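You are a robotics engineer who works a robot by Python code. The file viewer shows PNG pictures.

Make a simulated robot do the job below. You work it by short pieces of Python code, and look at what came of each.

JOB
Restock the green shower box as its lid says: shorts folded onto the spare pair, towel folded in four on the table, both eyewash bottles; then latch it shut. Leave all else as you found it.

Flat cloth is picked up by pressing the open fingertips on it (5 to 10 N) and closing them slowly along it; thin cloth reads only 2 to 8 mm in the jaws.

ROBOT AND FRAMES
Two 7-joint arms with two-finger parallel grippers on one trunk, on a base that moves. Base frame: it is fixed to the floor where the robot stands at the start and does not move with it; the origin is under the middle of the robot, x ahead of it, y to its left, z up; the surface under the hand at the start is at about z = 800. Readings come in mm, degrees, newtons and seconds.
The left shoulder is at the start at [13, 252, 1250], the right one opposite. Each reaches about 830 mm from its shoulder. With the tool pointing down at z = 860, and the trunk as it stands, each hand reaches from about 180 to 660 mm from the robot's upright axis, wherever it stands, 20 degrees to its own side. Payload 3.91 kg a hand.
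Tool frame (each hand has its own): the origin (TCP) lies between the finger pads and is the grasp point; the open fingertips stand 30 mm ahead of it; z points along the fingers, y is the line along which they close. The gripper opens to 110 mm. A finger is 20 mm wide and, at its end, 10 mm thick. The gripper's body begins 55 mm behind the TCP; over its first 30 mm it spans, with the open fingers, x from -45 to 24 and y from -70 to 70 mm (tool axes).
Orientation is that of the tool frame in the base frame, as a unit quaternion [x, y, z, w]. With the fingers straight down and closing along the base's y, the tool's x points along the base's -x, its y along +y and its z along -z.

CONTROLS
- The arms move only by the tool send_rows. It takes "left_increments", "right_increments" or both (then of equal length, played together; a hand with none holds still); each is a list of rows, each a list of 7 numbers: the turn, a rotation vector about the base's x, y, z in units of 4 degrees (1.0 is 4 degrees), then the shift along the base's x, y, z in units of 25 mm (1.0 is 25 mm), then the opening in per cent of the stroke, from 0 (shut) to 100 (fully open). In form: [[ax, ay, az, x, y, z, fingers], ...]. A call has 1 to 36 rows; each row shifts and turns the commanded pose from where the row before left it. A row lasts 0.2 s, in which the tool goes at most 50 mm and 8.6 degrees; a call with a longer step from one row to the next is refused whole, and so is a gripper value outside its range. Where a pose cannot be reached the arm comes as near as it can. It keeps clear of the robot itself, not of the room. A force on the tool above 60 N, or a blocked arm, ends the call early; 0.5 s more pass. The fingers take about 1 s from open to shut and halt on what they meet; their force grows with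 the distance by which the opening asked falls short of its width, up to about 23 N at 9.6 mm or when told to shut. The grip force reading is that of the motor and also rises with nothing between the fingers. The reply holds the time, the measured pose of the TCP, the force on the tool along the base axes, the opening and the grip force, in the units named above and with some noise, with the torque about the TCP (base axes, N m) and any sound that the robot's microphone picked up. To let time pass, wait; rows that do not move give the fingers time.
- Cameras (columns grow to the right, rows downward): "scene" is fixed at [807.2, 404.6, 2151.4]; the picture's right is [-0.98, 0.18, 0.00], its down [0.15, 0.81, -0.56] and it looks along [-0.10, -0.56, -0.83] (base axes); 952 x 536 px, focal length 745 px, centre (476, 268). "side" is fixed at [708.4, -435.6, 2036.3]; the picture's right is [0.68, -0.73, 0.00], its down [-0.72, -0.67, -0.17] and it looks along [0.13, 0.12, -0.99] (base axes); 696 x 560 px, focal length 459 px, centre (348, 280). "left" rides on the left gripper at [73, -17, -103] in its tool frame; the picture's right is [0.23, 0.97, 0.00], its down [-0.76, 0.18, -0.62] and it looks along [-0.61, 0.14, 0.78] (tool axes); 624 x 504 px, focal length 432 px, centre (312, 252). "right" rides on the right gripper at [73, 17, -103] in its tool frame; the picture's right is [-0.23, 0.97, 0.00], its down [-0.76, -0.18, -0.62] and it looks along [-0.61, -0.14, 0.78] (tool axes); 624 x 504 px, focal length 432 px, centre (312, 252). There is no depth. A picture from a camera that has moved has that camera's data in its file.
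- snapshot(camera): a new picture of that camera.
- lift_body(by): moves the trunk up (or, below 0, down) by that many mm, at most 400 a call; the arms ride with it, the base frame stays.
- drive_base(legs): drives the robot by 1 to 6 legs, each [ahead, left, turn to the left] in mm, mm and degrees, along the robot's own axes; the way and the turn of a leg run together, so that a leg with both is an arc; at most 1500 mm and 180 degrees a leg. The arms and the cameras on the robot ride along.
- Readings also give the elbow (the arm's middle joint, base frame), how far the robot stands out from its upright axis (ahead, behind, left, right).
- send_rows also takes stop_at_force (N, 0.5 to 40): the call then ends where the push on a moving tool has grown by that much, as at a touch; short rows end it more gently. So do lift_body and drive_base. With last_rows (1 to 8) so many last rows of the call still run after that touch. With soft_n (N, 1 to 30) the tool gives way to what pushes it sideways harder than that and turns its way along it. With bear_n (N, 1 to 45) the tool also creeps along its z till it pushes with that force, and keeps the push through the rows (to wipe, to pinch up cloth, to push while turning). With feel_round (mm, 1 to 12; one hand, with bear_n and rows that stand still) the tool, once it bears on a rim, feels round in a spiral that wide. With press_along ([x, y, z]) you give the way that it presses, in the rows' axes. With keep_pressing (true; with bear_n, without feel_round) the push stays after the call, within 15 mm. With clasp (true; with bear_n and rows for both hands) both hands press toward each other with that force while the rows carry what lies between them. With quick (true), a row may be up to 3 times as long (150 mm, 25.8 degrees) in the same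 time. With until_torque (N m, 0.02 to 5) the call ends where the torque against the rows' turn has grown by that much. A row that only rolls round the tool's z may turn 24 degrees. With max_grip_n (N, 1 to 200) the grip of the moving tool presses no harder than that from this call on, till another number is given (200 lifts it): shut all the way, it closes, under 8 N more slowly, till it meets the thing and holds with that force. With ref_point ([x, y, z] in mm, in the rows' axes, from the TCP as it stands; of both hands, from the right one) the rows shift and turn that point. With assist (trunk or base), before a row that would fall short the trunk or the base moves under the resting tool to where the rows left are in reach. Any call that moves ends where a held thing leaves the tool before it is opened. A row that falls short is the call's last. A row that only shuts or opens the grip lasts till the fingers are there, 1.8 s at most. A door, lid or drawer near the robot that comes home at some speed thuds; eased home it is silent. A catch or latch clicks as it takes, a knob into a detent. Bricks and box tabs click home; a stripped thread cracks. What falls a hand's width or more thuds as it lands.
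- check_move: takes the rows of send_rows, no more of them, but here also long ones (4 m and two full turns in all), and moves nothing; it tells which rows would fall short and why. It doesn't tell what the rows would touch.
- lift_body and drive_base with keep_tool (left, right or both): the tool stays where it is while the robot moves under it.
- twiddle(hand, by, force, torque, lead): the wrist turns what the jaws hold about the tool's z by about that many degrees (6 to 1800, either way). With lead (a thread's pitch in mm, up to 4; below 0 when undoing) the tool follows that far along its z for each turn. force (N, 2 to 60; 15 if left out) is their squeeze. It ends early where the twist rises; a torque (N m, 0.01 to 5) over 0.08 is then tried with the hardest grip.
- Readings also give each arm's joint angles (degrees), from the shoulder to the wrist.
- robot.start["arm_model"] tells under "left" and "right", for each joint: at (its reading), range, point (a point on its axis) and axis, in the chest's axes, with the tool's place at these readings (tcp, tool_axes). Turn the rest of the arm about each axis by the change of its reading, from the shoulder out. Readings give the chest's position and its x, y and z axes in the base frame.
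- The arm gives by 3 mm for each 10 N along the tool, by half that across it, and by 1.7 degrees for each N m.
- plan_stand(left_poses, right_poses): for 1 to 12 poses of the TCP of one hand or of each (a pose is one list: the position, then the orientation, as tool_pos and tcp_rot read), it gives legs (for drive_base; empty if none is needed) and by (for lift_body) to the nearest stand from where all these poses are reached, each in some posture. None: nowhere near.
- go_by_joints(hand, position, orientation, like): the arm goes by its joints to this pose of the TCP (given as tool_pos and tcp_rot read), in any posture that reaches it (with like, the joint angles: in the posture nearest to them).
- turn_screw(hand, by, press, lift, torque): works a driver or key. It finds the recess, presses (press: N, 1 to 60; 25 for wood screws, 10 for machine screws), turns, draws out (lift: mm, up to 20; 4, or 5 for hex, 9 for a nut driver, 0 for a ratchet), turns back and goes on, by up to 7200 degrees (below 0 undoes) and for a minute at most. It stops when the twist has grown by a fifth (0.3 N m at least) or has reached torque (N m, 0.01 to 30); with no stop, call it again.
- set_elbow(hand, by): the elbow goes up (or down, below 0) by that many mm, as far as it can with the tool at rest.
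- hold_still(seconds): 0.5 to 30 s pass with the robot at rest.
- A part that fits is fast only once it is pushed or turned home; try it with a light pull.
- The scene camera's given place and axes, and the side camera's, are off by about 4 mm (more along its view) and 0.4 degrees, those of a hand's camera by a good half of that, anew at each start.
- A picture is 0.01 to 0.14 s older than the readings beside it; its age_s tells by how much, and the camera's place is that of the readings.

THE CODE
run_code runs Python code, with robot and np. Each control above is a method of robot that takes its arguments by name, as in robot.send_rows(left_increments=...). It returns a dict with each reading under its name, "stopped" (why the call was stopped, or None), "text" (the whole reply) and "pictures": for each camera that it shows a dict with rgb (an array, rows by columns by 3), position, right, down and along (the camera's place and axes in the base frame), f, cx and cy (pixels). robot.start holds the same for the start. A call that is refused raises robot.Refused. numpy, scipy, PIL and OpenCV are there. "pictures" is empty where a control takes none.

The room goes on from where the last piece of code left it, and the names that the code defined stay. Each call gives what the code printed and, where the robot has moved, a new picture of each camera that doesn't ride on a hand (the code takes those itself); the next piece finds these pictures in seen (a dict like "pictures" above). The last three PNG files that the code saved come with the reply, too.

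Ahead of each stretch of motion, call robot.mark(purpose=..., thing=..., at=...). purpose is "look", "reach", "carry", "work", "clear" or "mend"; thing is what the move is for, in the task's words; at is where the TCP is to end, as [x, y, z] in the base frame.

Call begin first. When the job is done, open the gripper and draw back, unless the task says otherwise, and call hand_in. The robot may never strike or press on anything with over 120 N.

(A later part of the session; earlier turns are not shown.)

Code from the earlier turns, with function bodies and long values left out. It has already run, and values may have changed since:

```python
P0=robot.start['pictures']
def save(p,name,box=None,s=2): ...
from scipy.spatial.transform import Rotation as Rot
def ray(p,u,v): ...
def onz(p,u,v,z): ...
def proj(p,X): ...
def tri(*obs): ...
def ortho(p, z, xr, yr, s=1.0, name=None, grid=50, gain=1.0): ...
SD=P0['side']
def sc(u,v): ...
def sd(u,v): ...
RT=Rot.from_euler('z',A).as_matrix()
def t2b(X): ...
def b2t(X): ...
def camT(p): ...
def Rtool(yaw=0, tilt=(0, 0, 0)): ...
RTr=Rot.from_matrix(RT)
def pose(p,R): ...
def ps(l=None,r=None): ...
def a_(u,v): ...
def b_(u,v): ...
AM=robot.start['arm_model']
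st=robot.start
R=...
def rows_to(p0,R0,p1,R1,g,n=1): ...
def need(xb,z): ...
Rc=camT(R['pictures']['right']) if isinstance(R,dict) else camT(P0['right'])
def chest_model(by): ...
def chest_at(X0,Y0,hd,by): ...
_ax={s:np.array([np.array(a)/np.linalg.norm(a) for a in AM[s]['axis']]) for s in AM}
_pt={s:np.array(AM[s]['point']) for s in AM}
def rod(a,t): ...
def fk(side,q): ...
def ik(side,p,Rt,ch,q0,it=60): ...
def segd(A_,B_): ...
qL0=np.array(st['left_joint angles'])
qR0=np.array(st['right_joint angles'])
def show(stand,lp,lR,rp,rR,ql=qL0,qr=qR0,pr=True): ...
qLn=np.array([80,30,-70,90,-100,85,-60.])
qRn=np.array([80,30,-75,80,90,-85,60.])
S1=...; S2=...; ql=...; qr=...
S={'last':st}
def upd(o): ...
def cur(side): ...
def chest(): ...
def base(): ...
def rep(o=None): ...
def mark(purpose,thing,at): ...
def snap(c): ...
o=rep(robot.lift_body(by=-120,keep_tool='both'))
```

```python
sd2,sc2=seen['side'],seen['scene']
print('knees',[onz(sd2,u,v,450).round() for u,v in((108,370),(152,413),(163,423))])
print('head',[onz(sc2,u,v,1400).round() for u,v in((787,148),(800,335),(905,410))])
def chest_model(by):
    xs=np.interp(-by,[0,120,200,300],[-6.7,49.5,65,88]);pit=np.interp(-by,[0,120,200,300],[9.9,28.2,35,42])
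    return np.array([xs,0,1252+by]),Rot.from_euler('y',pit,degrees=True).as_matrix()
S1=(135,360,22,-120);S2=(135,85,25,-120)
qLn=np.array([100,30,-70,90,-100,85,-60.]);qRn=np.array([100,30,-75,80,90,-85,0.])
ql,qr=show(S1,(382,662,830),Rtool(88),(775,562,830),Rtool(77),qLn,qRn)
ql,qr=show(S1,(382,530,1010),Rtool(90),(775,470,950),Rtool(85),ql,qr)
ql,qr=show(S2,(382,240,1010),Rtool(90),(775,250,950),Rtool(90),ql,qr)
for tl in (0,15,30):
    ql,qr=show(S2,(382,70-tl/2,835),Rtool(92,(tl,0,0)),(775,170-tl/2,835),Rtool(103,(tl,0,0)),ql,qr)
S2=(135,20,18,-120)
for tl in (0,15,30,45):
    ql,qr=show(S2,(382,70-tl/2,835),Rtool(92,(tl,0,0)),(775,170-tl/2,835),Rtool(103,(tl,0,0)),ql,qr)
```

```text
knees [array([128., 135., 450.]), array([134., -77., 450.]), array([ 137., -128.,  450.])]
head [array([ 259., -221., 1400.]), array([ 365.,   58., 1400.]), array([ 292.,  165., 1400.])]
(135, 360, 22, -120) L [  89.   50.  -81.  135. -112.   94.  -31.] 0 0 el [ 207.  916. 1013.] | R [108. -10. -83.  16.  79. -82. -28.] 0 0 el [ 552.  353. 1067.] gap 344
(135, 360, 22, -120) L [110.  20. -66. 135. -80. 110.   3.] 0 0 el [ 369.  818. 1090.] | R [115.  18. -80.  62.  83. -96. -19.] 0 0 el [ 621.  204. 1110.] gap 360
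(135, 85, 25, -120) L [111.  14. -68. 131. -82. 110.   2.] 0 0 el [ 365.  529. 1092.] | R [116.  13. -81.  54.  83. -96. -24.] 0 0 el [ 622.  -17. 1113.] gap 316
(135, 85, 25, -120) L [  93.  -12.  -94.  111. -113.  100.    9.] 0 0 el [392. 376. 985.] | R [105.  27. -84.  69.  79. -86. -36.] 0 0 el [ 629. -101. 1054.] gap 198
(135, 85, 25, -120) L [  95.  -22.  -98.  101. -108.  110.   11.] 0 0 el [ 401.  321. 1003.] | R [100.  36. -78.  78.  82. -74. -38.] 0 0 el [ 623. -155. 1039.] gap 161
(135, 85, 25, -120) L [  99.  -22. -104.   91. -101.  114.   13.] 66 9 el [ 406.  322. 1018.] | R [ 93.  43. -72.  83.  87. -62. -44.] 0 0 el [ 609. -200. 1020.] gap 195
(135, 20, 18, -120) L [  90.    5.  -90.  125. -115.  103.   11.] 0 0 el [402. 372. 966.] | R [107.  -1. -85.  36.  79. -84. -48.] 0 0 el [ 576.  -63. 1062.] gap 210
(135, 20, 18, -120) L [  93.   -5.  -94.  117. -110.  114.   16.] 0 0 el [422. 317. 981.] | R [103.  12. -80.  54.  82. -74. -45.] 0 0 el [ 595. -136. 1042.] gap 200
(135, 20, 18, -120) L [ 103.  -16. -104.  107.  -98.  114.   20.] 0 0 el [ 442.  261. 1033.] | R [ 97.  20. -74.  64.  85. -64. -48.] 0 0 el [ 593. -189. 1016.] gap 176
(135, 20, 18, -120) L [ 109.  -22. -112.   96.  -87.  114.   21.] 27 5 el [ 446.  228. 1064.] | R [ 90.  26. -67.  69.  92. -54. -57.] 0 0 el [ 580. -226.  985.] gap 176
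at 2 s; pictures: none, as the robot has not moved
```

```python
def leg_arc(X0,Y0,hd):
    x,y,h=base();d=Rot.from_euler('z',-h,degrees=True).apply([X0-x,Y0-y,0]);th=np.radians(hd-h)
    k=1 if abs(th)<1e-4 else (th/2)/np.sin(th/2)
    u=Rot.from_euler('z',-th/2).apply(d)*k;return [float(u[0]),float(u[1]),float(hd-h)]
def legs_turn_first(X0,Y0,hd):
    x,y,h=base();d=Rot.from_euler('z',-hd,degrees=True).apply([X0-x,Y0-y,0]);return [[0,0,float(hd-h)],[float(d[0]),float(d[1]),0]]
print(onz(camT(SD),42,9,800))
o=rep(robot.drive_base(legs=legs_turn_first(140,400,22)))
l=snap('left');r=snap('right');save(l,'l.png',s=1.5);save(r,'r.png',s=1.5)
```

```text
[991.7134498  808.46468451 800.        ]
t 7.5 stopped: None base [136.6 402.2  22.7] trunk [-385.0, 129.0]
  left [592.9 580.9 984.9] z [ 0.01  0.   -1.  ] y [-0.39  0.92  0.  ] F [-0.2  0.2 -0.1] w 109.9 gf 0.1 q [ 110.    8.  -70.   89.  -99.  108. -102.] el [ 400.  805. 1084.]
  right [ 561.5  138.7 1014.8] z [ 0.01  0.   -1.  ] y [-0.39  0.92 -0.  ] F [-0.1  0.   0.1] w 109.9 gf 0.0 q [   8.   79.   46.  139.  102. -114.   45.] el [ 428. -108. 1075.]
at 7 s; pictures: scene, side, l.png, r.png
```

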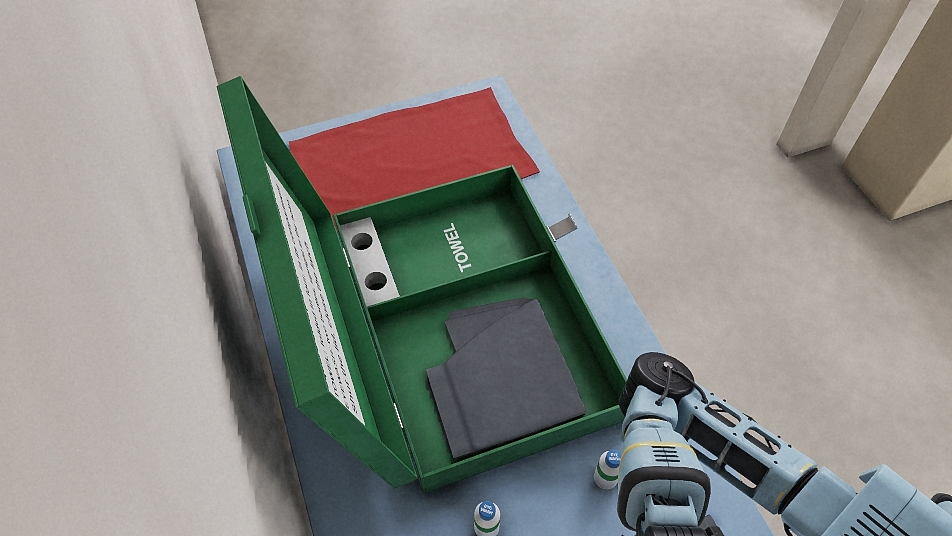

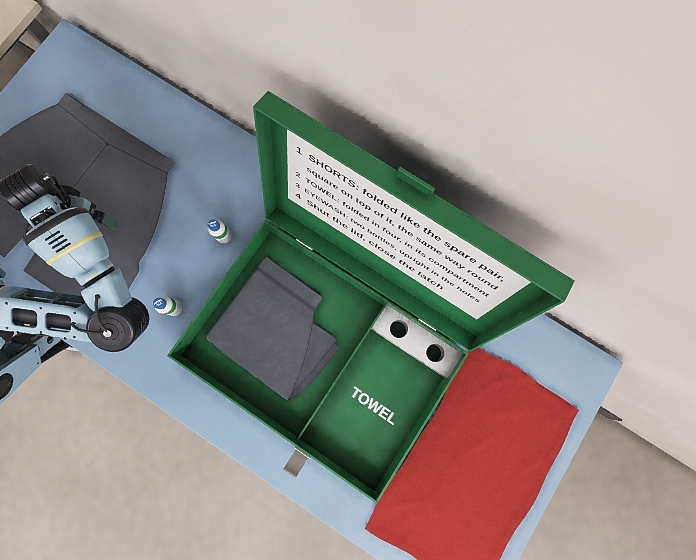

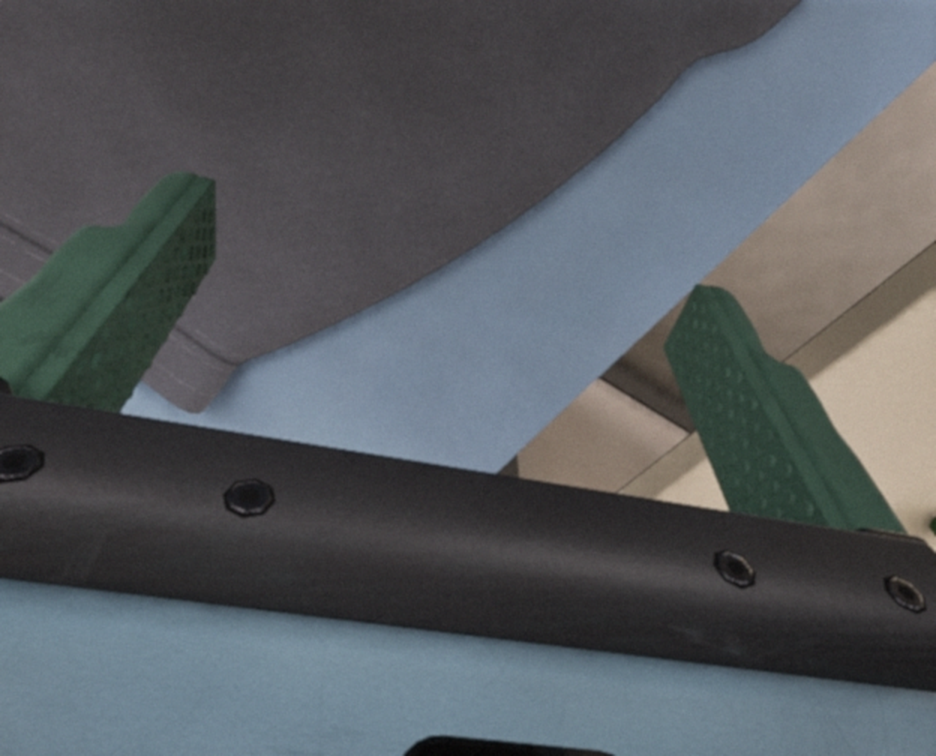

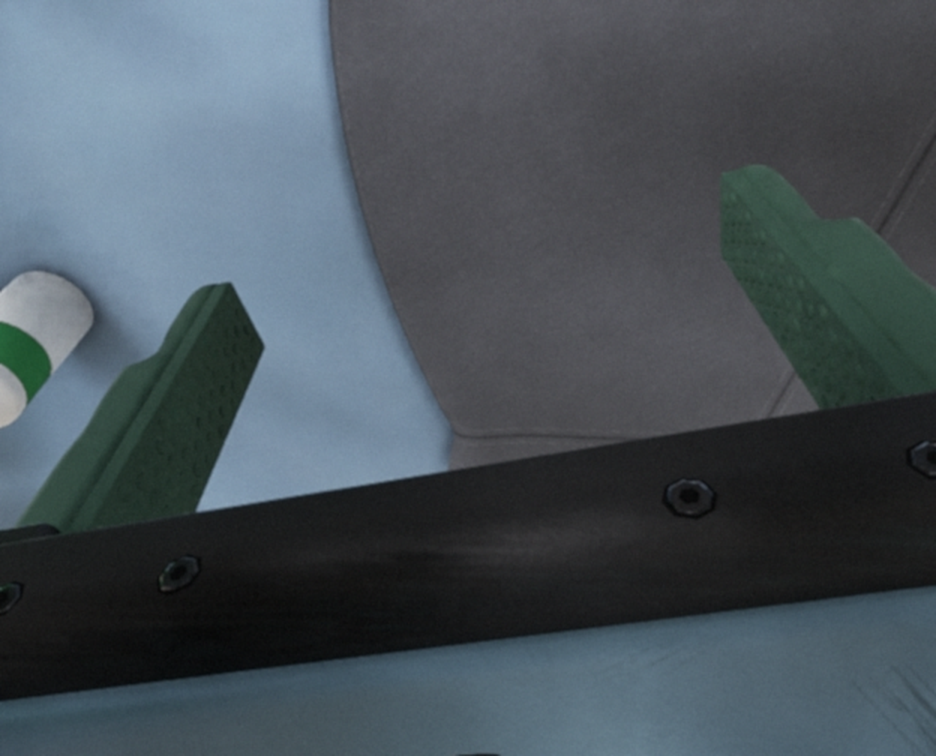

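```python
ortho(l,802,(400,900),(400,900),2,'o1.png',50,1.3)
ortho(camT(seen['side']),802,(250,900),(-50,650),1.5,'o2.png',50,1.2)
print(onz(l,620,350,800))
from scipy.spatial.transform import Slerp
from scipy.interpolate import PchipInterpolator
def path_rows(side,wps,n,g0=None,ease=True,start=None):
    """wps: list of (t in 0..1, pos, Rot, grip); smooth path from the present pose, n rows"""
    p0,R0=start if start else cur(side)
    if g0 is None: g0=G[side]
    ts=[0]+[w[0] for w in wps];Ps=np.array([p0]+[np.array(w[1],float) for w in wps]);Rs=Rot.concatenate([R0]+[w[2] for w in wps]);gs=[g0]+[w[3] for w in wps]
    u=np.linspace(0,1,n+1)
    if ease: u=0.5*u+0.5*(3*u**2-2*u**3)
    P=PchipInterpolator(ts,Ps)(u);Q=Slerp(ts,Rs)(np.clip(u,0,1));g=np.interp(u,ts,gs)
    rows=[]
    for i in range(n): rows+=rows_to(P[i],Q[i],P[i+1],Q[i+1],g[i+1])
    return rows
G={'left':100,'right':100}
def stepmax(rows):
    a=np.array(rows);return round(25*np.linalg.norm(a[:,3:6],axis=1).max(),1),round(4*np.linalg.norm(a[:,:3],axis=1).max(),1)
def kw_(L,R):
    kw={}
    if L is not None: kw['left_increments']=L
    if R is not None: kw['right_increments']=R
    return kw
def chk(L=None,R=None):
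    t=robot.check_move(**kw_(L,R))['text'];print([stepmax(x) for x in (L,R) if x],t);return t.startswith('every')
def go(L=None,R=None,**k):
    o=robot.send_rows(**kw_(L,R),**k)
    if L: G['left']=L[-1][6]
    if R: G['right']=R[-1][6]
    return rep(o)
Lr=path_rows('left',[(1,(385,655,900),Rtool(88),55)],16)
Rr=path_rows('right',[(0.5,(700,330,975),Rtool(50),80),(1,(775,555,890),Rtool(77),55)],16)
chk(Lr,Rr)
```

```text
[ 638.07950253 1010.28328176  800.        ]
[(np.float64(18.4), np.float64(5.1)), (np.float64(37.3), np.float64(4.2))] right hand would fall short: row 12, 13, 14, 15, 16 (row 12: joint 2 at its end (1 is at the shoulder); short by 13.0 mm and 2.0 degrees; another posture of the arm reaches the last pose; with assist the robot looks for a place from which the rows are in reach)
at 7 s; pictures: scene, side, o1.png, o2.png
```

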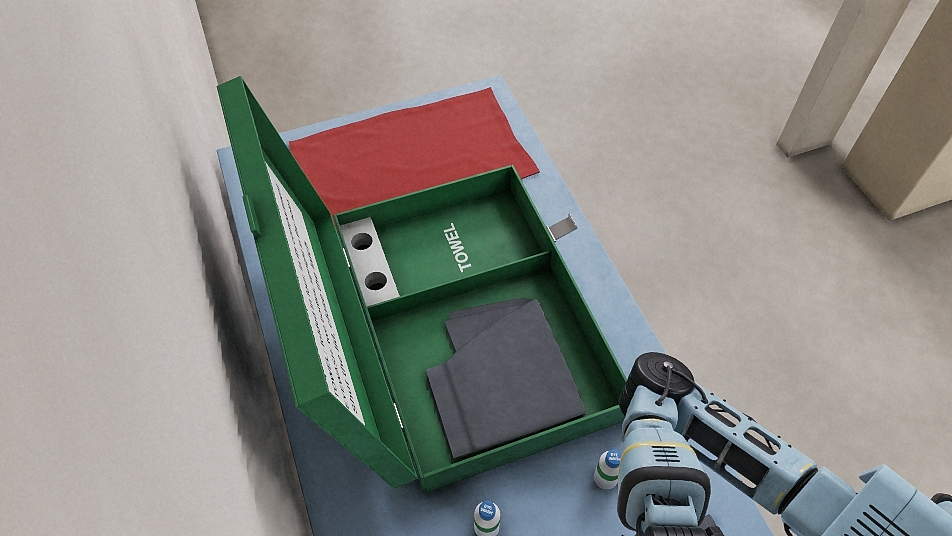

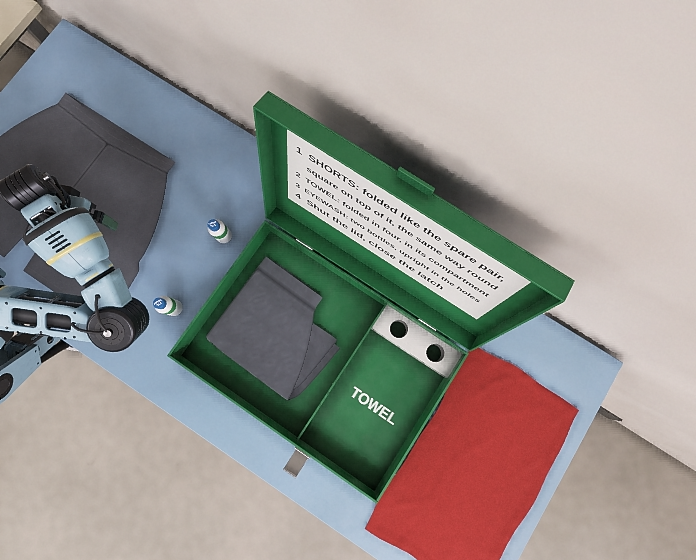

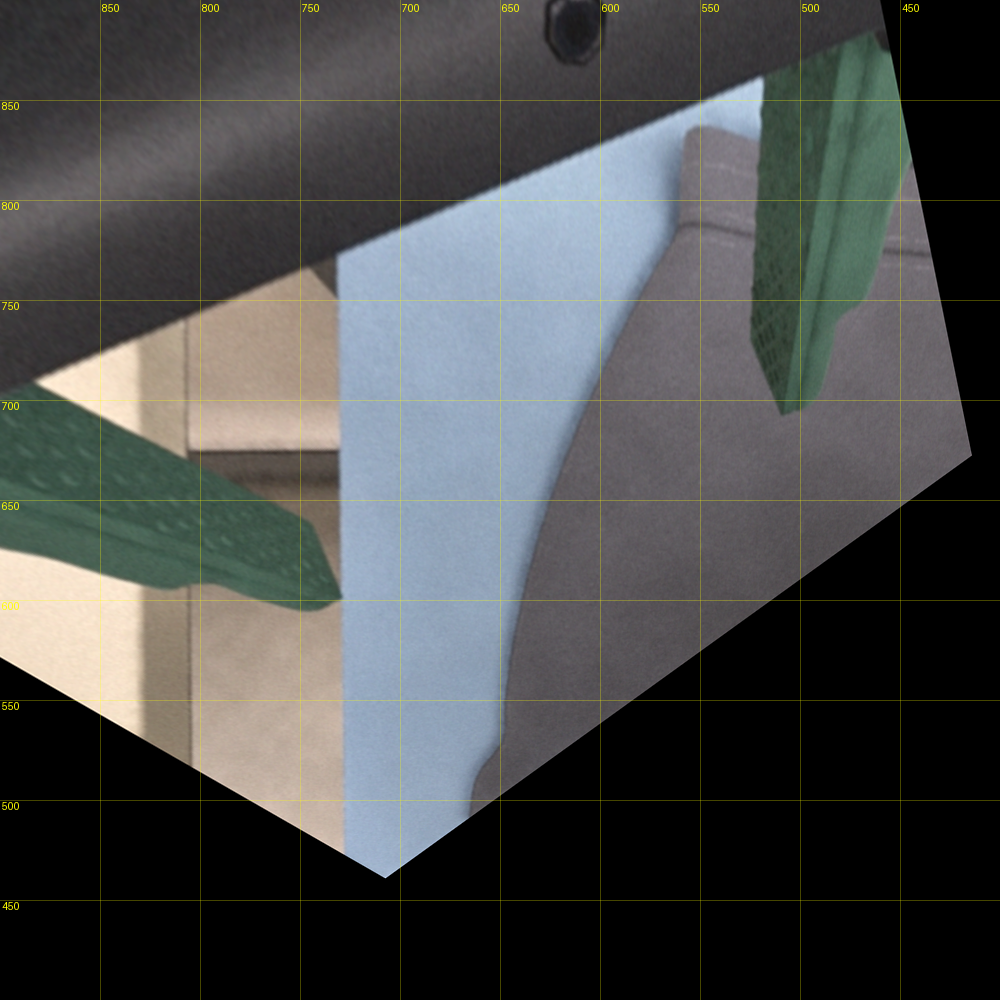

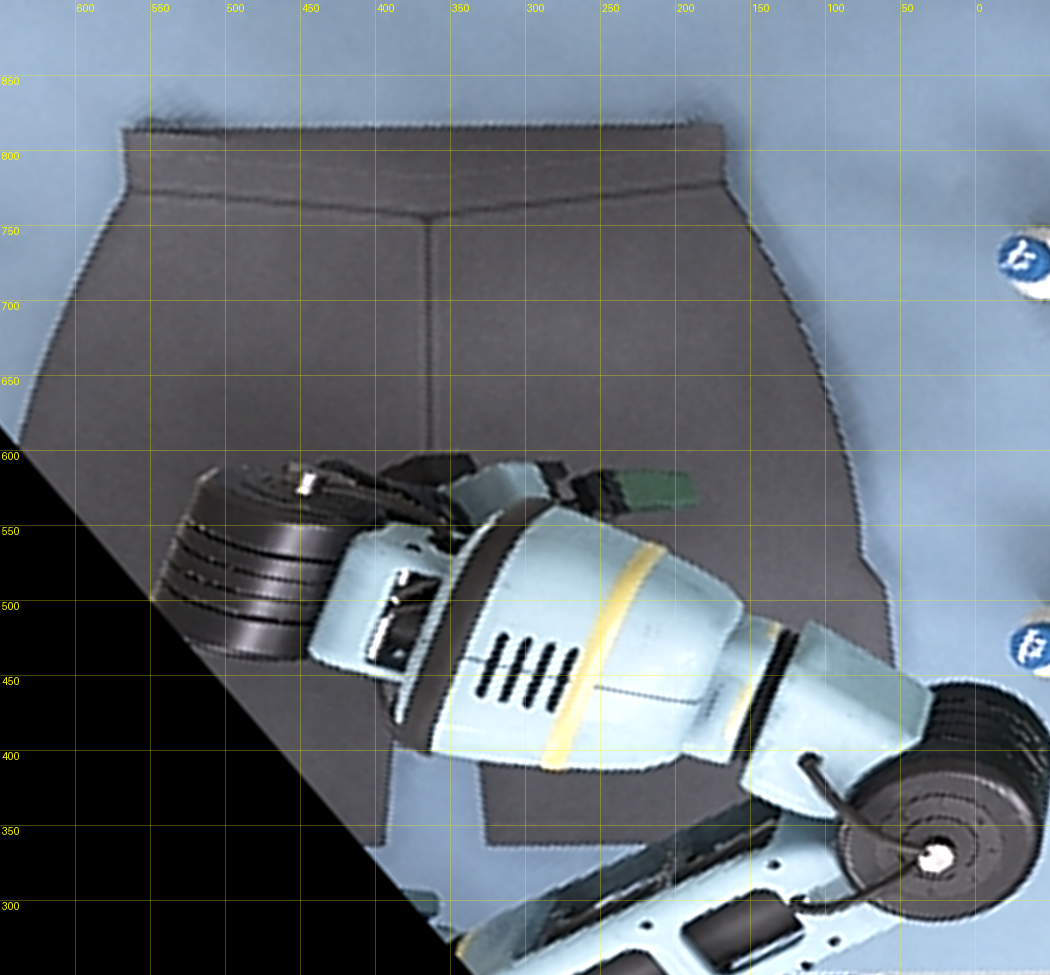

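```python
SDt=camT(SD)
def uvT(p,X): u=proj(p,X);return (p,u[0],u[1])
print('waist corner',tri(uvT(l,(835,557,802)),uvT(SDt,(815,568,802))),'band',tri(uvT(l,(787,560,802)),uvT(SDt,(772,567,802))))
for mid in [(650,150,900),(700,200,920),(620,250,900),(700,120,1000),(680,300,900)]:
    Rr=path_rows('right',[(0.4,mid,Rtool(45),80),(1,(775,555,890),Rtool(77),55)],18)
    print(mid,end=' ');chk(Lr+[[0,0,0,0,0,0,55]]*2,Rr)
qr=np.array(S['last']['right_joint angles']);ch=chest()
qt=ik('right',(775,555,900),Rtool(77),ch,qRn)[0];print(qt.round())
for u in np.linspace(0,1,9):
    x,Rm,P,_=fk('right',qr+(qt-qr)*u);print((ch[1]@x+ch[0]).round(),(ch[1]@Rm[:,2]).round(2),(ch[1]@P[3]+ch[0]).round())
```

```text
waist corner (array([813.8, 554.4, 819.7]), [2.1, 2.1]) band (array([772.2, 557.4, 815.6]), [2.5, 2.5])
(650, 150, 900) [(np.float64(18.4), np.float64(5.1)), (np.float64(53.2), np.float64(3.7))] right hand would fall short: row 16, 17, 18 (row 16: joint 1, 2 at its end (1 is at the shoulder); short by 36.0 mm and 2.0 degrees; another posture of the arm reaches the last pose; with assist the robot looks for a place from which the rows are in reach)
(700, 200, 920) [(np.float64(18.4), np.float64(5.1)), (np.float64(42.2), np.float64(3.7))] right hand would fall short: row 15, 16, 17, 18 (row 15: joint 1, 2 at its end (1 is at the shoulder); short by 20.0 mm and 1.0 degrees; another posture of the arm reaches the last pose; with assist the robot looks for a place from which the rows are in reach)
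(620, 250, 900) [(np.float64(18.4), np.float64(5.1)), (np.float64(37.5), np.float64(3.7))] right hand would fall short: row 15, 16, 17, 18 (row 15: joint 1, 2 at its end (1 is at the shoulder); short by 28.0 mm and 2.0 degrees; another posture of the arm reaches the last pose; with assist the robot looks for a place from which the rows are in reach)
(700, 120, 1000) [(np.float64(18.4), np.float64(5.1)), (np.float64(58.5), np.float64(3.7))] right hand would fall short: row 16, 17, 18 (row 16: joint 2 at its end (1 is at the shoulder); short by 36.0 mm and 2.0 degrees; another posture of the arm reaches the last pose; with assist the robot looks for a place from which the rows are in reach)
(680, 300, 900) [(np.float64(18.4), np.float64(5.1)), (np.float64(35.2), np.float64(3.7))] right hand would fall short: row 13, 14, 15, 16, 17, 18 (row 13: joint 1, 2 at its end (1 is at the shoulder); short by 8.0 mm and 1.0 degrees; another posture of the arm reaches the last pose; with assist the robot looks for a place from which the rows are in reach)
[112.  11. -82.  52.  81. -92. -13.]
[ 562.  138. 1014.] [ 0.01  0.   -1.  ] [ 428. -109. 1075.]
[600. 146. 982.] [-0.08  0.21 -0.97] [ 431.  -94. 1022.]
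[638. 177. 942.] [-0.17  0.39 -0.91] [450. -63. 975.]
[671. 234. 903.] [-0.26  0.49 -0.83] [482. -16. 942.]
[695. 313. 875.] [-0.34  0.51 -0.79] [522.  42. 929.]
[708. 397. 859.] [-0.4   0.46 -0.8 ] [562. 107. 940.]
[717. 471. 855.] [-0.38  0.33 -0.86] [594. 173. 973.]
[736. 525. 865.] [-0.25  0.17 -0.95] [ 612.  236. 1024.]
[775. 555. 900.] [ 0.  0. -1.] [ 613.  292. 1087.]
at 7 s; pictures: scene, side
```

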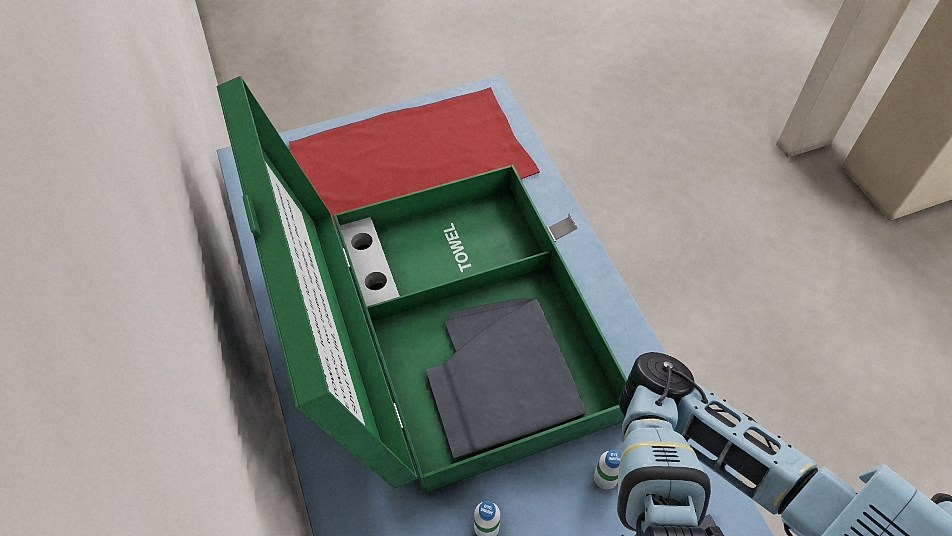

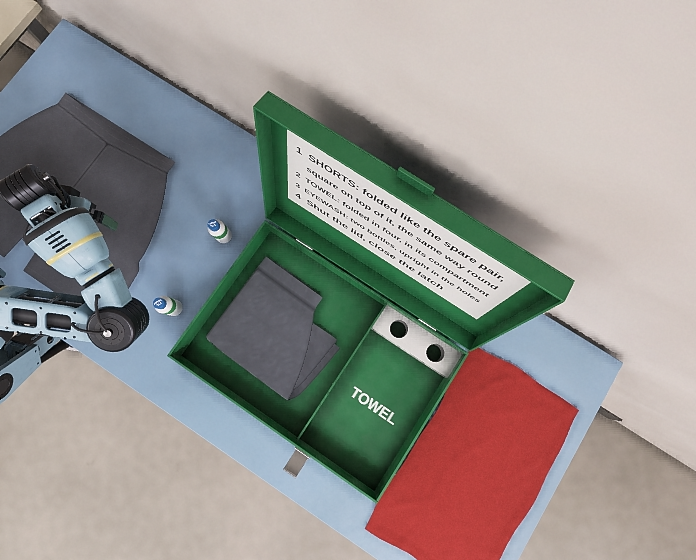

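```python
for tgt,yw in [((660,260,960),45),((640,300,960),45),((680,330,960),50)]:
    for seed in ([120,55,-75,110,85,-100,20],[130,55,-90,110,85,-100,20]):
        qt,e,_,_=ik('right',tgt,Rtool(yw),ch,seed);zs=[];ts=[]
        for u in np.linspace(0,1,11):
            x,Rm,P,_=fk('right',qr+(qt-qr)*u);zs.append((ch[1]@P[3]+ch[0]).round());ts.append((ch[1]@x+ch[0]).round())
        zs=np.array(zs);ts=np.array(ts);print(tgt,qt.round(),round(e),'lowest elbow',zs[zs[:,2].argmin()],'tcp',ts[ts[:,2].argmin()],ts[5])
```

```text
(660, 260, 960) [111.  69. -77. 120.  91. -97.  29.] 0 lowest elbow [ 474.  -79. 1049.] tcp [660. 260. 960.] [608. 213. 976.]
(660, 260, 960) [123.  69. -90. 120.  94. -93.  29.] 0 lowest elbow [ 464.  -86. 1053.] tcp [660. 260. 960.] [606. 224. 975.]
(640, 300, 960) [112.  63. -77. 122.  92. -98.  37.] 0 lowest elbow [ 477.  -73. 1037.] tcp [629. 295. 960.] [600. 228. 972.]
(640, 300, 960) [122.  63. -90. 122.  94. -93.  37.] 0 lowest elbow [ 483.  -70. 1041.] tcp [627. 301. 960.] [597. 242. 972.]
(680, 330, 960) [113.  56. -78. 112.  90. -98.  29.] 0 lowest elbow [ 501.  -49. 1021.] tcp [651. 307. 956.] [620. 236. 965.]
(680, 330, 960) [122.  56. -90. 112.  93. -93.  28.] 0 lowest elbow [ 487.  -63. 1027.] tcp [646. 320. 957.] [616. 251. 965.]
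at 7 s; pictures: none, as the robot has not moved
```

```python
mark('reach','shorts',(775,548,830))
pp=pose((660,280,965),Rtool(45))
o=rep(robot.go_by_joints(hand='right',position=pp[:3],orientation=pp[3:],like=[115,65,-80,120,92,-97,32]))
Lr=path_rows('left',[(0.7,(420,645,930),Rtool(78),65),(1,(385,655,890),Rtool(88),55)],13)
Rr=path_rows('right',[(0.6,(745,450,935),Rtool(65),70),(1,(775,548,890),Rtool(77),55)],13)
if chk(Lr,Rr):
    go(Lr,Rr)
    l=snap('left');r=snap('right');save(l,'l.png',s=1.5);save(r,'r.png',s=1.5)
```

```text
t 11.9 stopped: None base [136.6 402.6  22.7] trunk [-385.0, 129.0]
  left [593.1 581.7 984.6] z [ 0.01  0.   -1.  ] y [-0.39  0.92  0.  ] F [ 0.   0.2 -0.2] w 109.9 gf 0.0 q [ 110.    8.  -70.   89.  -99.  108. -102.] el [ 400.  806. 1084.]
  right [660.4 280.5 965.3] z [ 0.  0. -1.] y [-0.71  0.71 -0.  ] F [ 0.1 -0.   0. ] w 109.9 gf 0.0 q [112.  65. -77. 119.  92. -98.  32.] el [ 560.   -8. 1110.]
[(np.float64(26.0), np.float64(7.6)), (np.float64(29.3), np.float64(3.2))] every row is in reach
t 15.0 stopped: None base [136.6 402.6  22.7] trunk [-385.0, 129.0]
  left [384.2 654.4 890.2] z [ 0.01  0.   -1.  ] y [-1.    0.04 -0.01] F [-0.2  0.1  0.2] w 60.3 gf 0.1 q [ 103.   40.  -84.  138. -101.   96.  -18.] el [ 271.  941. 1053.]
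  right [774.6 547.5 889.5] z [-0.   -0.01 -1.  ] y [-0.98  0.22 -0.  ] F [ 0.1 -0.1  0. ] w 62.1 gf 0.1 q [111.  12. -83.  54.  81. -90. -13.] el [ 615.  285. 1083.]
  >> ["left joints allow a turn about the tool's z of: [150.0, -190.0]", "right joints allow a turn about the tool's z of: [180.0, -160.0]"]
at 15 s; pictures: scene, side, l.png, r.png
```

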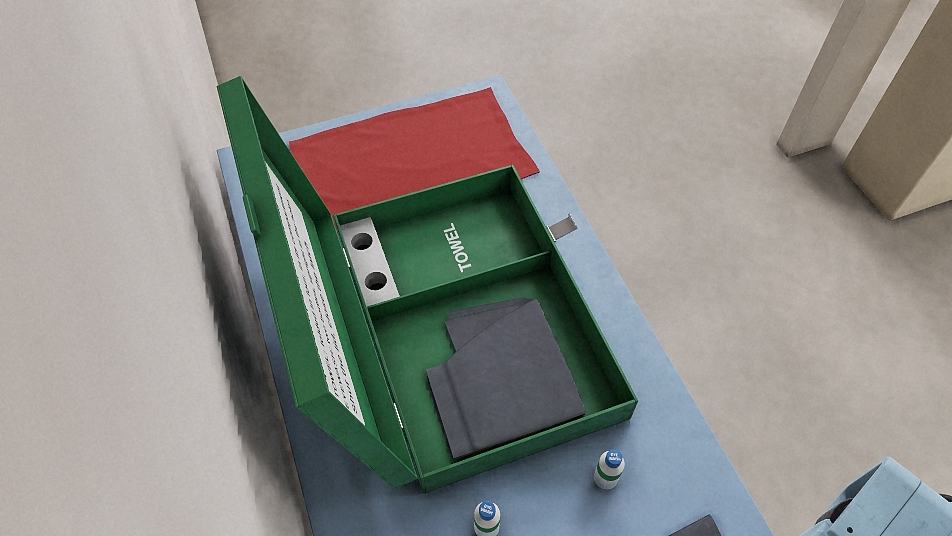

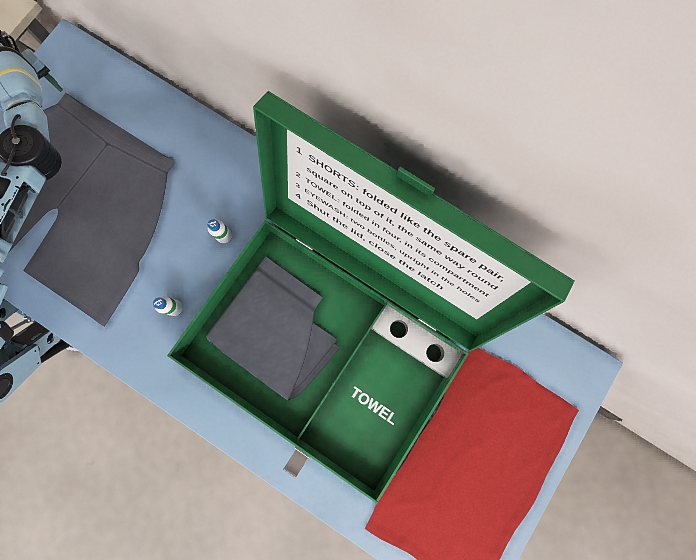

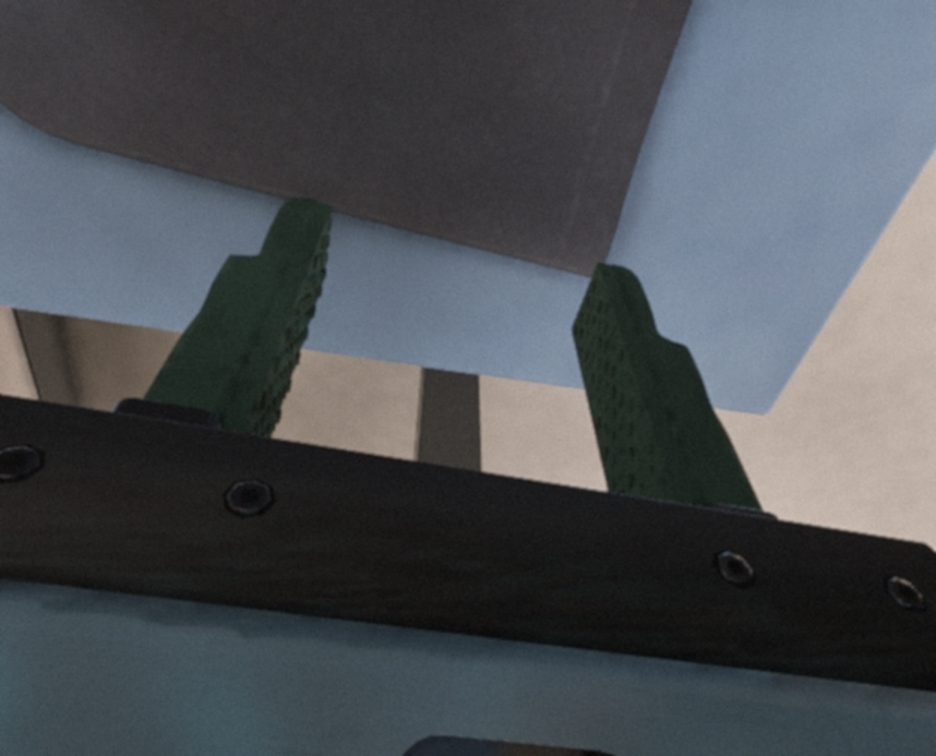

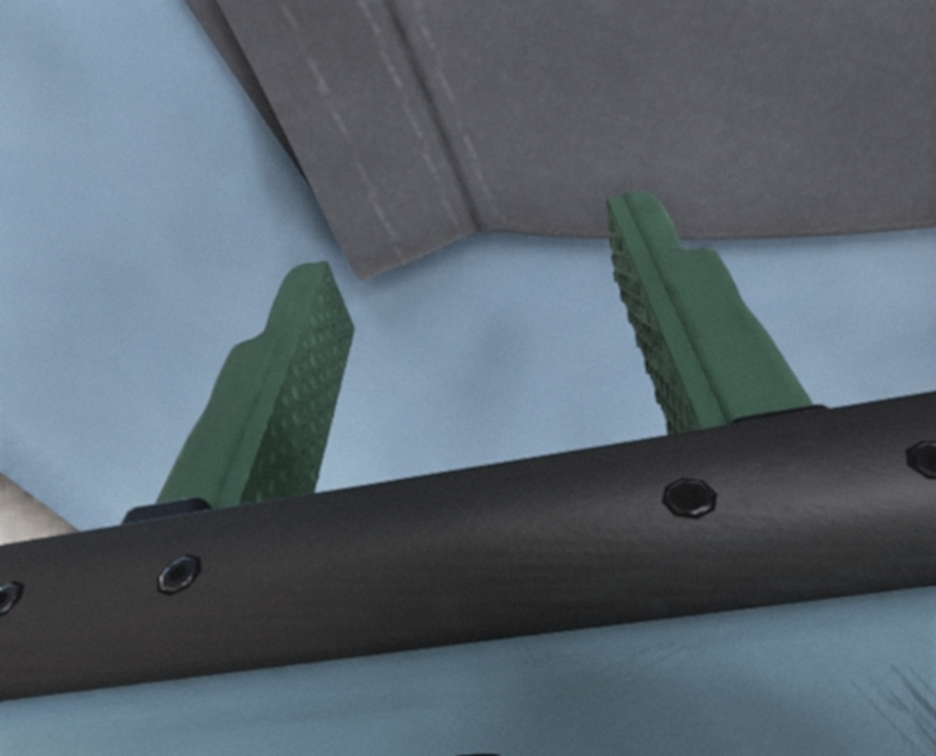

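```python
print('hem corner',onz(l,604/1.5,275/1.5,803).round(1),'side',[onz(l,u/1.5,v/1.5,803).round(1) for u,v in((335,210),(100,150))],'hem',onz(l,692/1.5,0,803).round(1))
print('table corner',onz(l,767/1.5,415/1.5,800).round(1))
print('waist',tri((r,362/1.5,279/1.5),uvT(SDt,(815,568,802))),tri((r,479/1.5,231/1.5),uvT(SDt,(772,567,802))))
for z in(803,810,818): print(z,[onz(r,u/1.5,v/1.5,z).round(1) for u,v in((362,279),(479,231),(600,238),(750,238))])
ortho(camT(seen['side']),803,(280,880),(0,500),2,'o2.png',50,1.2)
```

```text
hem corner [333.6 678.3 803. ] side [array([423.6, 672.1, 803. ]), array([493. , 666.3, 803. ])] hem [336.7 597.1 803. ]
table corner [248.6 728.4 800. ]
waist (array([814. , 554.2, 818.9]), [1.7, 1.7]) (array([774.3, 558.1, 813.3]), [3.5, 3.5])
803 [array([822.3, 562.1, 803. ]), array([779.8, 563.5, 803. ]), array([746.1, 582.5, 803. ]), array([703.1, 603.3, 803. ])]
810 [array([819.4, 559.1, 810. ]), array([778.5, 560.4, 810. ]), array([746. , 578.7, 810. ]), array([704.6, 598.8, 810. ])]
818 [array([816.1, 555.7, 818. ]), array([777., 557., 818.]), array([745.9, 574.4, 818. ]), array([706.3, 593.6, 818. ])]
at 15 s; pictures: o2.png
```

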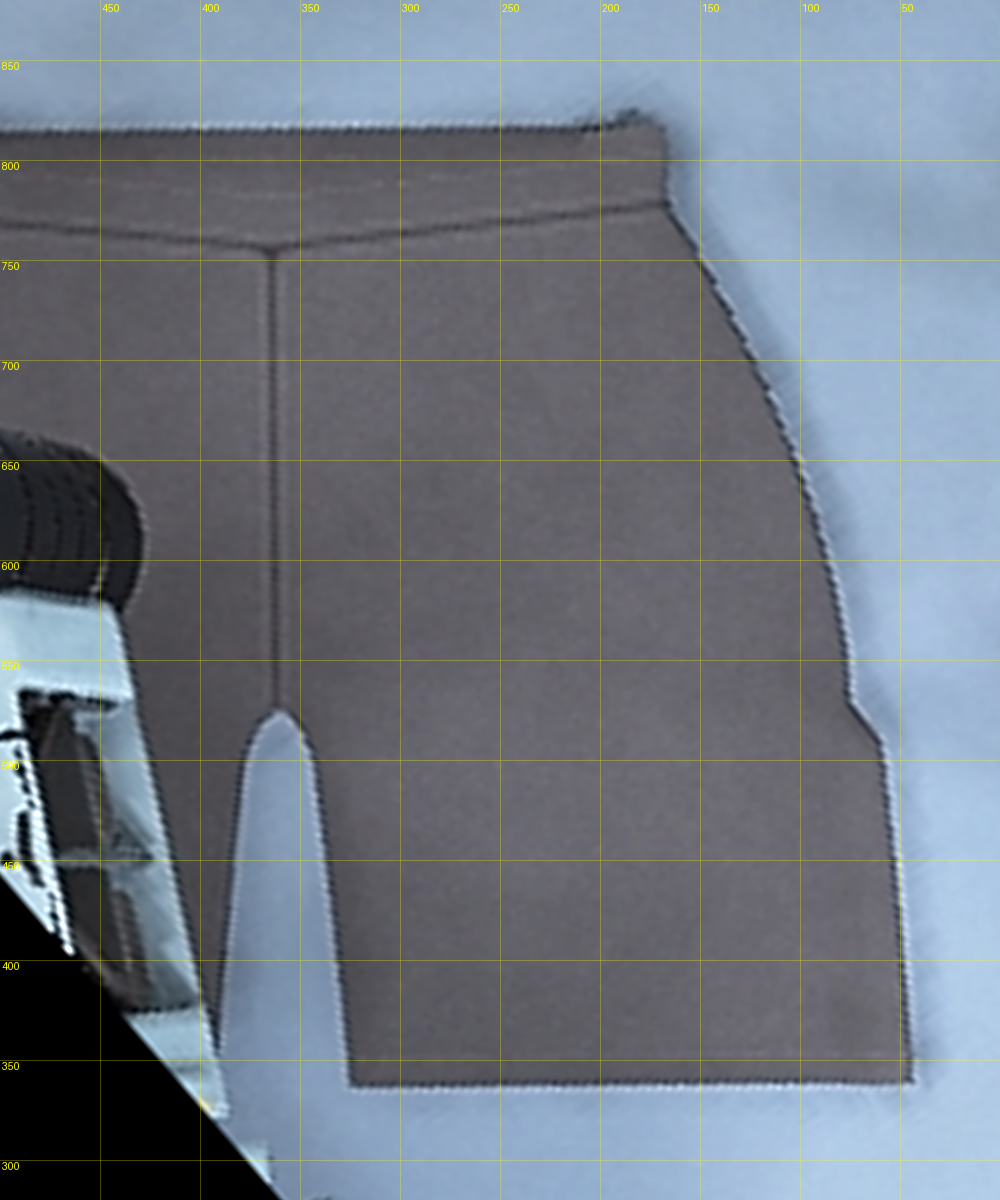

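```python
Lr=path_rows('left',[(0.6,(378,661,860),Rtool(86),55),(1,(378,661,843),Rtool(86),55)],5)
Rr=path_rows('right',[(0.6,(768,554,860),Rtool(73),55),(1,(768,554,843),Rtool(73),55)],5)
def still(g,n): return [[0,0,0,0,0,0,float(g)] for _ in range(n)]
if chk(Lr,Rr):
    go(Lr,Rr)
    o=go(still(55,6),still(55,6),bear_n=7)
    print(o['left_moment'],o['right_moment'])
    l=snap('left');r=snap('right');save(l,'l.png',s=1.5);save(r,'r.png',s=1.5)
```

```text
[(np.float64(12.1), np.float64(0.7)), (np.float64(11.8), np.float64(1.7))] every row is in reach
t 16.4 stopped: None base [136.6 402.6  22.7] trunk [-385.0, 129.0]
  left [378.8 661.3 842.5] z [-0.01 -0.01 -1.  ] y [-1.    0.06  0.  ] F [ 0.   0.1 -0.1] w 60.3 gf 0.0 q [  98.   42.  -89.  137. -109.   92.  -22.] el [ 254.  945. 1031.]
  right [768.5 554.3 843.1] z [ 0.01  0.01 -1.  ] y [-0.95  0.3  -0.  ] F [-0.  -0.1  0.3] w 62.1 gf 0.1 q [107.  11. -84.  54.  79. -86.  -8.] el [ 611.  288. 1058.]
  >> ["left joints allow a turn about the tool's z of: [150.0, -200.0]", "right joints allow a turn about the tool's z of: [180.0, -160.0]"]
t 17.9 stopped: None base [136.6 402.6  22.7] trunk [-385.0, 129.0]
  left [378.6 661.4 834.9] z [-0.   -0.01 -1.  ] y [-1.    0.06  0.  ] F [0.5 1.4 7.4] w 60.3 gf 0.1 q [  97.   42.  -90.  136. -110.   91.  -23.] el [ 251.  944. 1027.]
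  right [768.2 554.4 835.7] z [ 0.01  0.01 -1.  ] y [-0.95  0.3  -0.01] F [-0.7 -0.8  8.6] w 60.0 gf 0.1 q [106.  11. -84.  53.  78. -85.  -8.] el [ 609.  290. 1054.]
  >> ["left joints allow a turn about the tool's z of: [150.0, -200.0]", "right joints allow a turn about the tool's z of: [180.0, -160.0]"]
[-0.02, -0.03, 0.01] [-0.05, -0.16, -0.01]
at 18 s; pictures: scene, side, l.png, r.png
```

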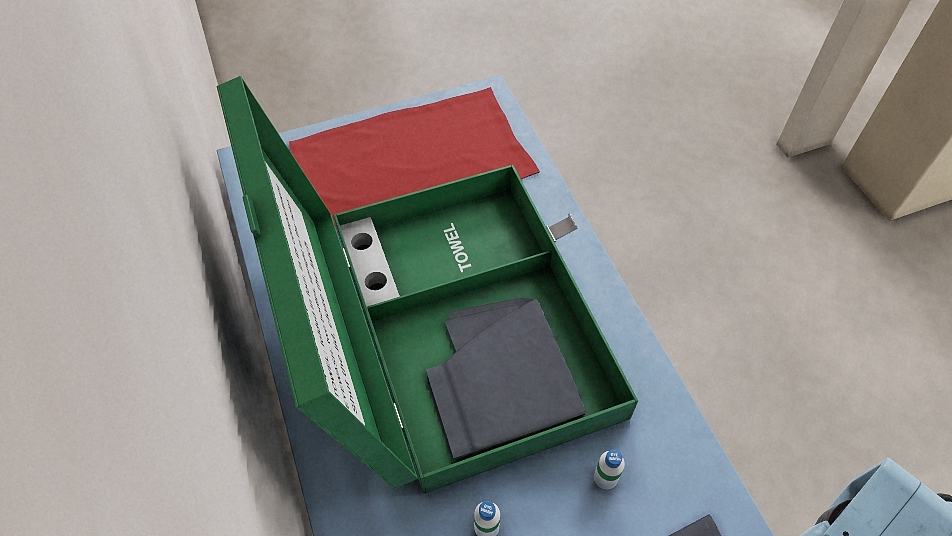

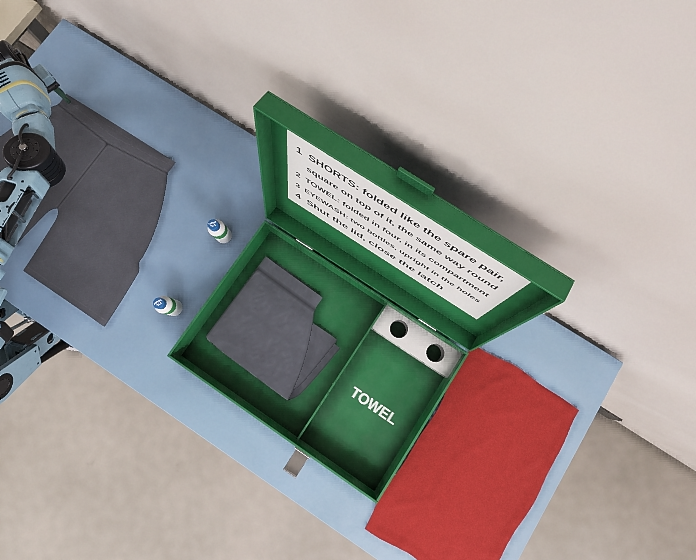

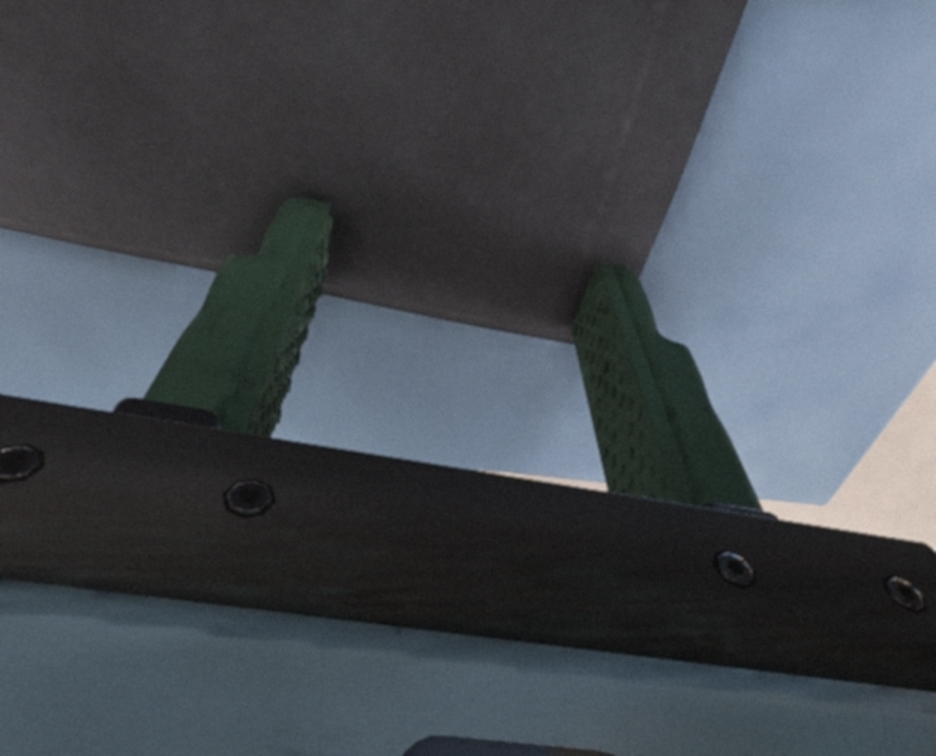

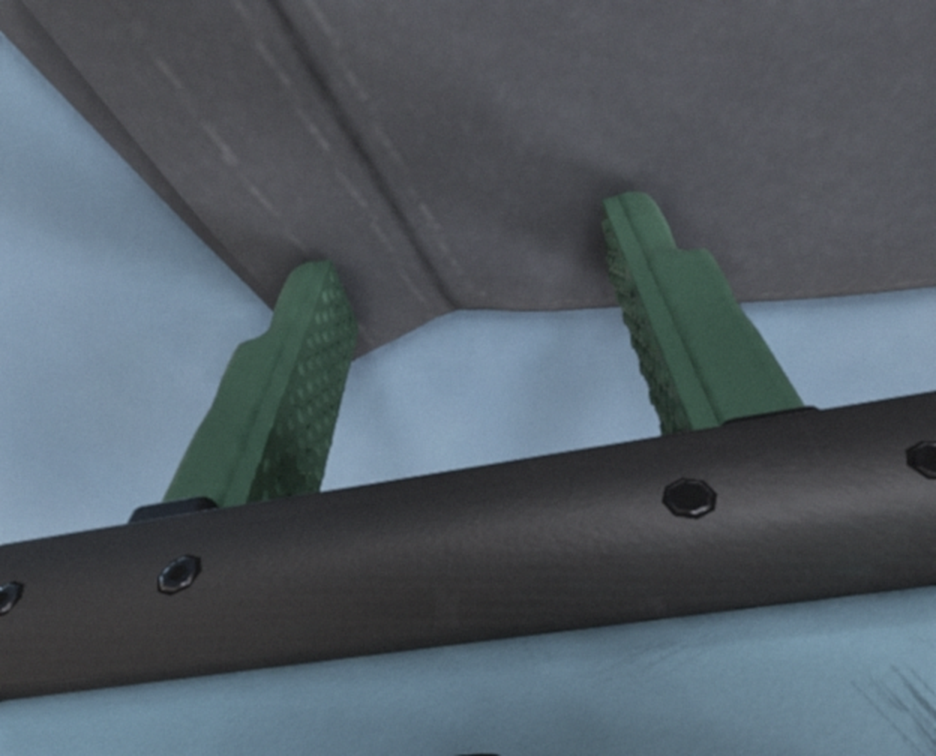

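```python
def pinch_rows(g0,shift,n=10,hold=3):
    d=t2b(shift)/25/n
    return [[0,0,0,float(d[0]),float(d[1]),0,float(g0*(1-(i+1)/n))] for i in range(n)]+still(0,hold)
mark('work','shorts',(402,660,835))
o=go(pinch_rows(55,(24,-1.5,0)),pinch_rows(55,(-23,7,0)),bear_n=7)
l=snap('left');r=snap('right');save(l,'l.png',s=1.5);save(r,'r.png',s=1.5)
```

```text
t 20.7 stopped: None base [136.6 402.6  22.7] trunk [-385.0, 129.0]
  left [401.9 660.  834.9] z [-0.   -0.01 -1.  ] y [-1.    0.07  0.  ] F [-1.8  0.1  7.1] w 6.7 gf 2.4 q [  98.   40.  -89.  132. -109.   91.  -26.] el [ 263.  937. 1027.]
  right [746.4 561.5 835.9] z [ 0.01  0.01 -1.  ] y [-0.95  0.3  -0.  ] F [ 1.5 -1.3  7.3] w 8.4 gf 3.4 q [105.  12. -84.  59.  77. -86.  -3.] el [ 610.  284. 1050.]
  >> ["left joints allow a turn about the tool's z of: [150.0, -210.0]", "right joints allow a turn about the tool's z of: [180.0, -170.0]"]
at 21 s; pictures: scene, side, l.png, r.png
```

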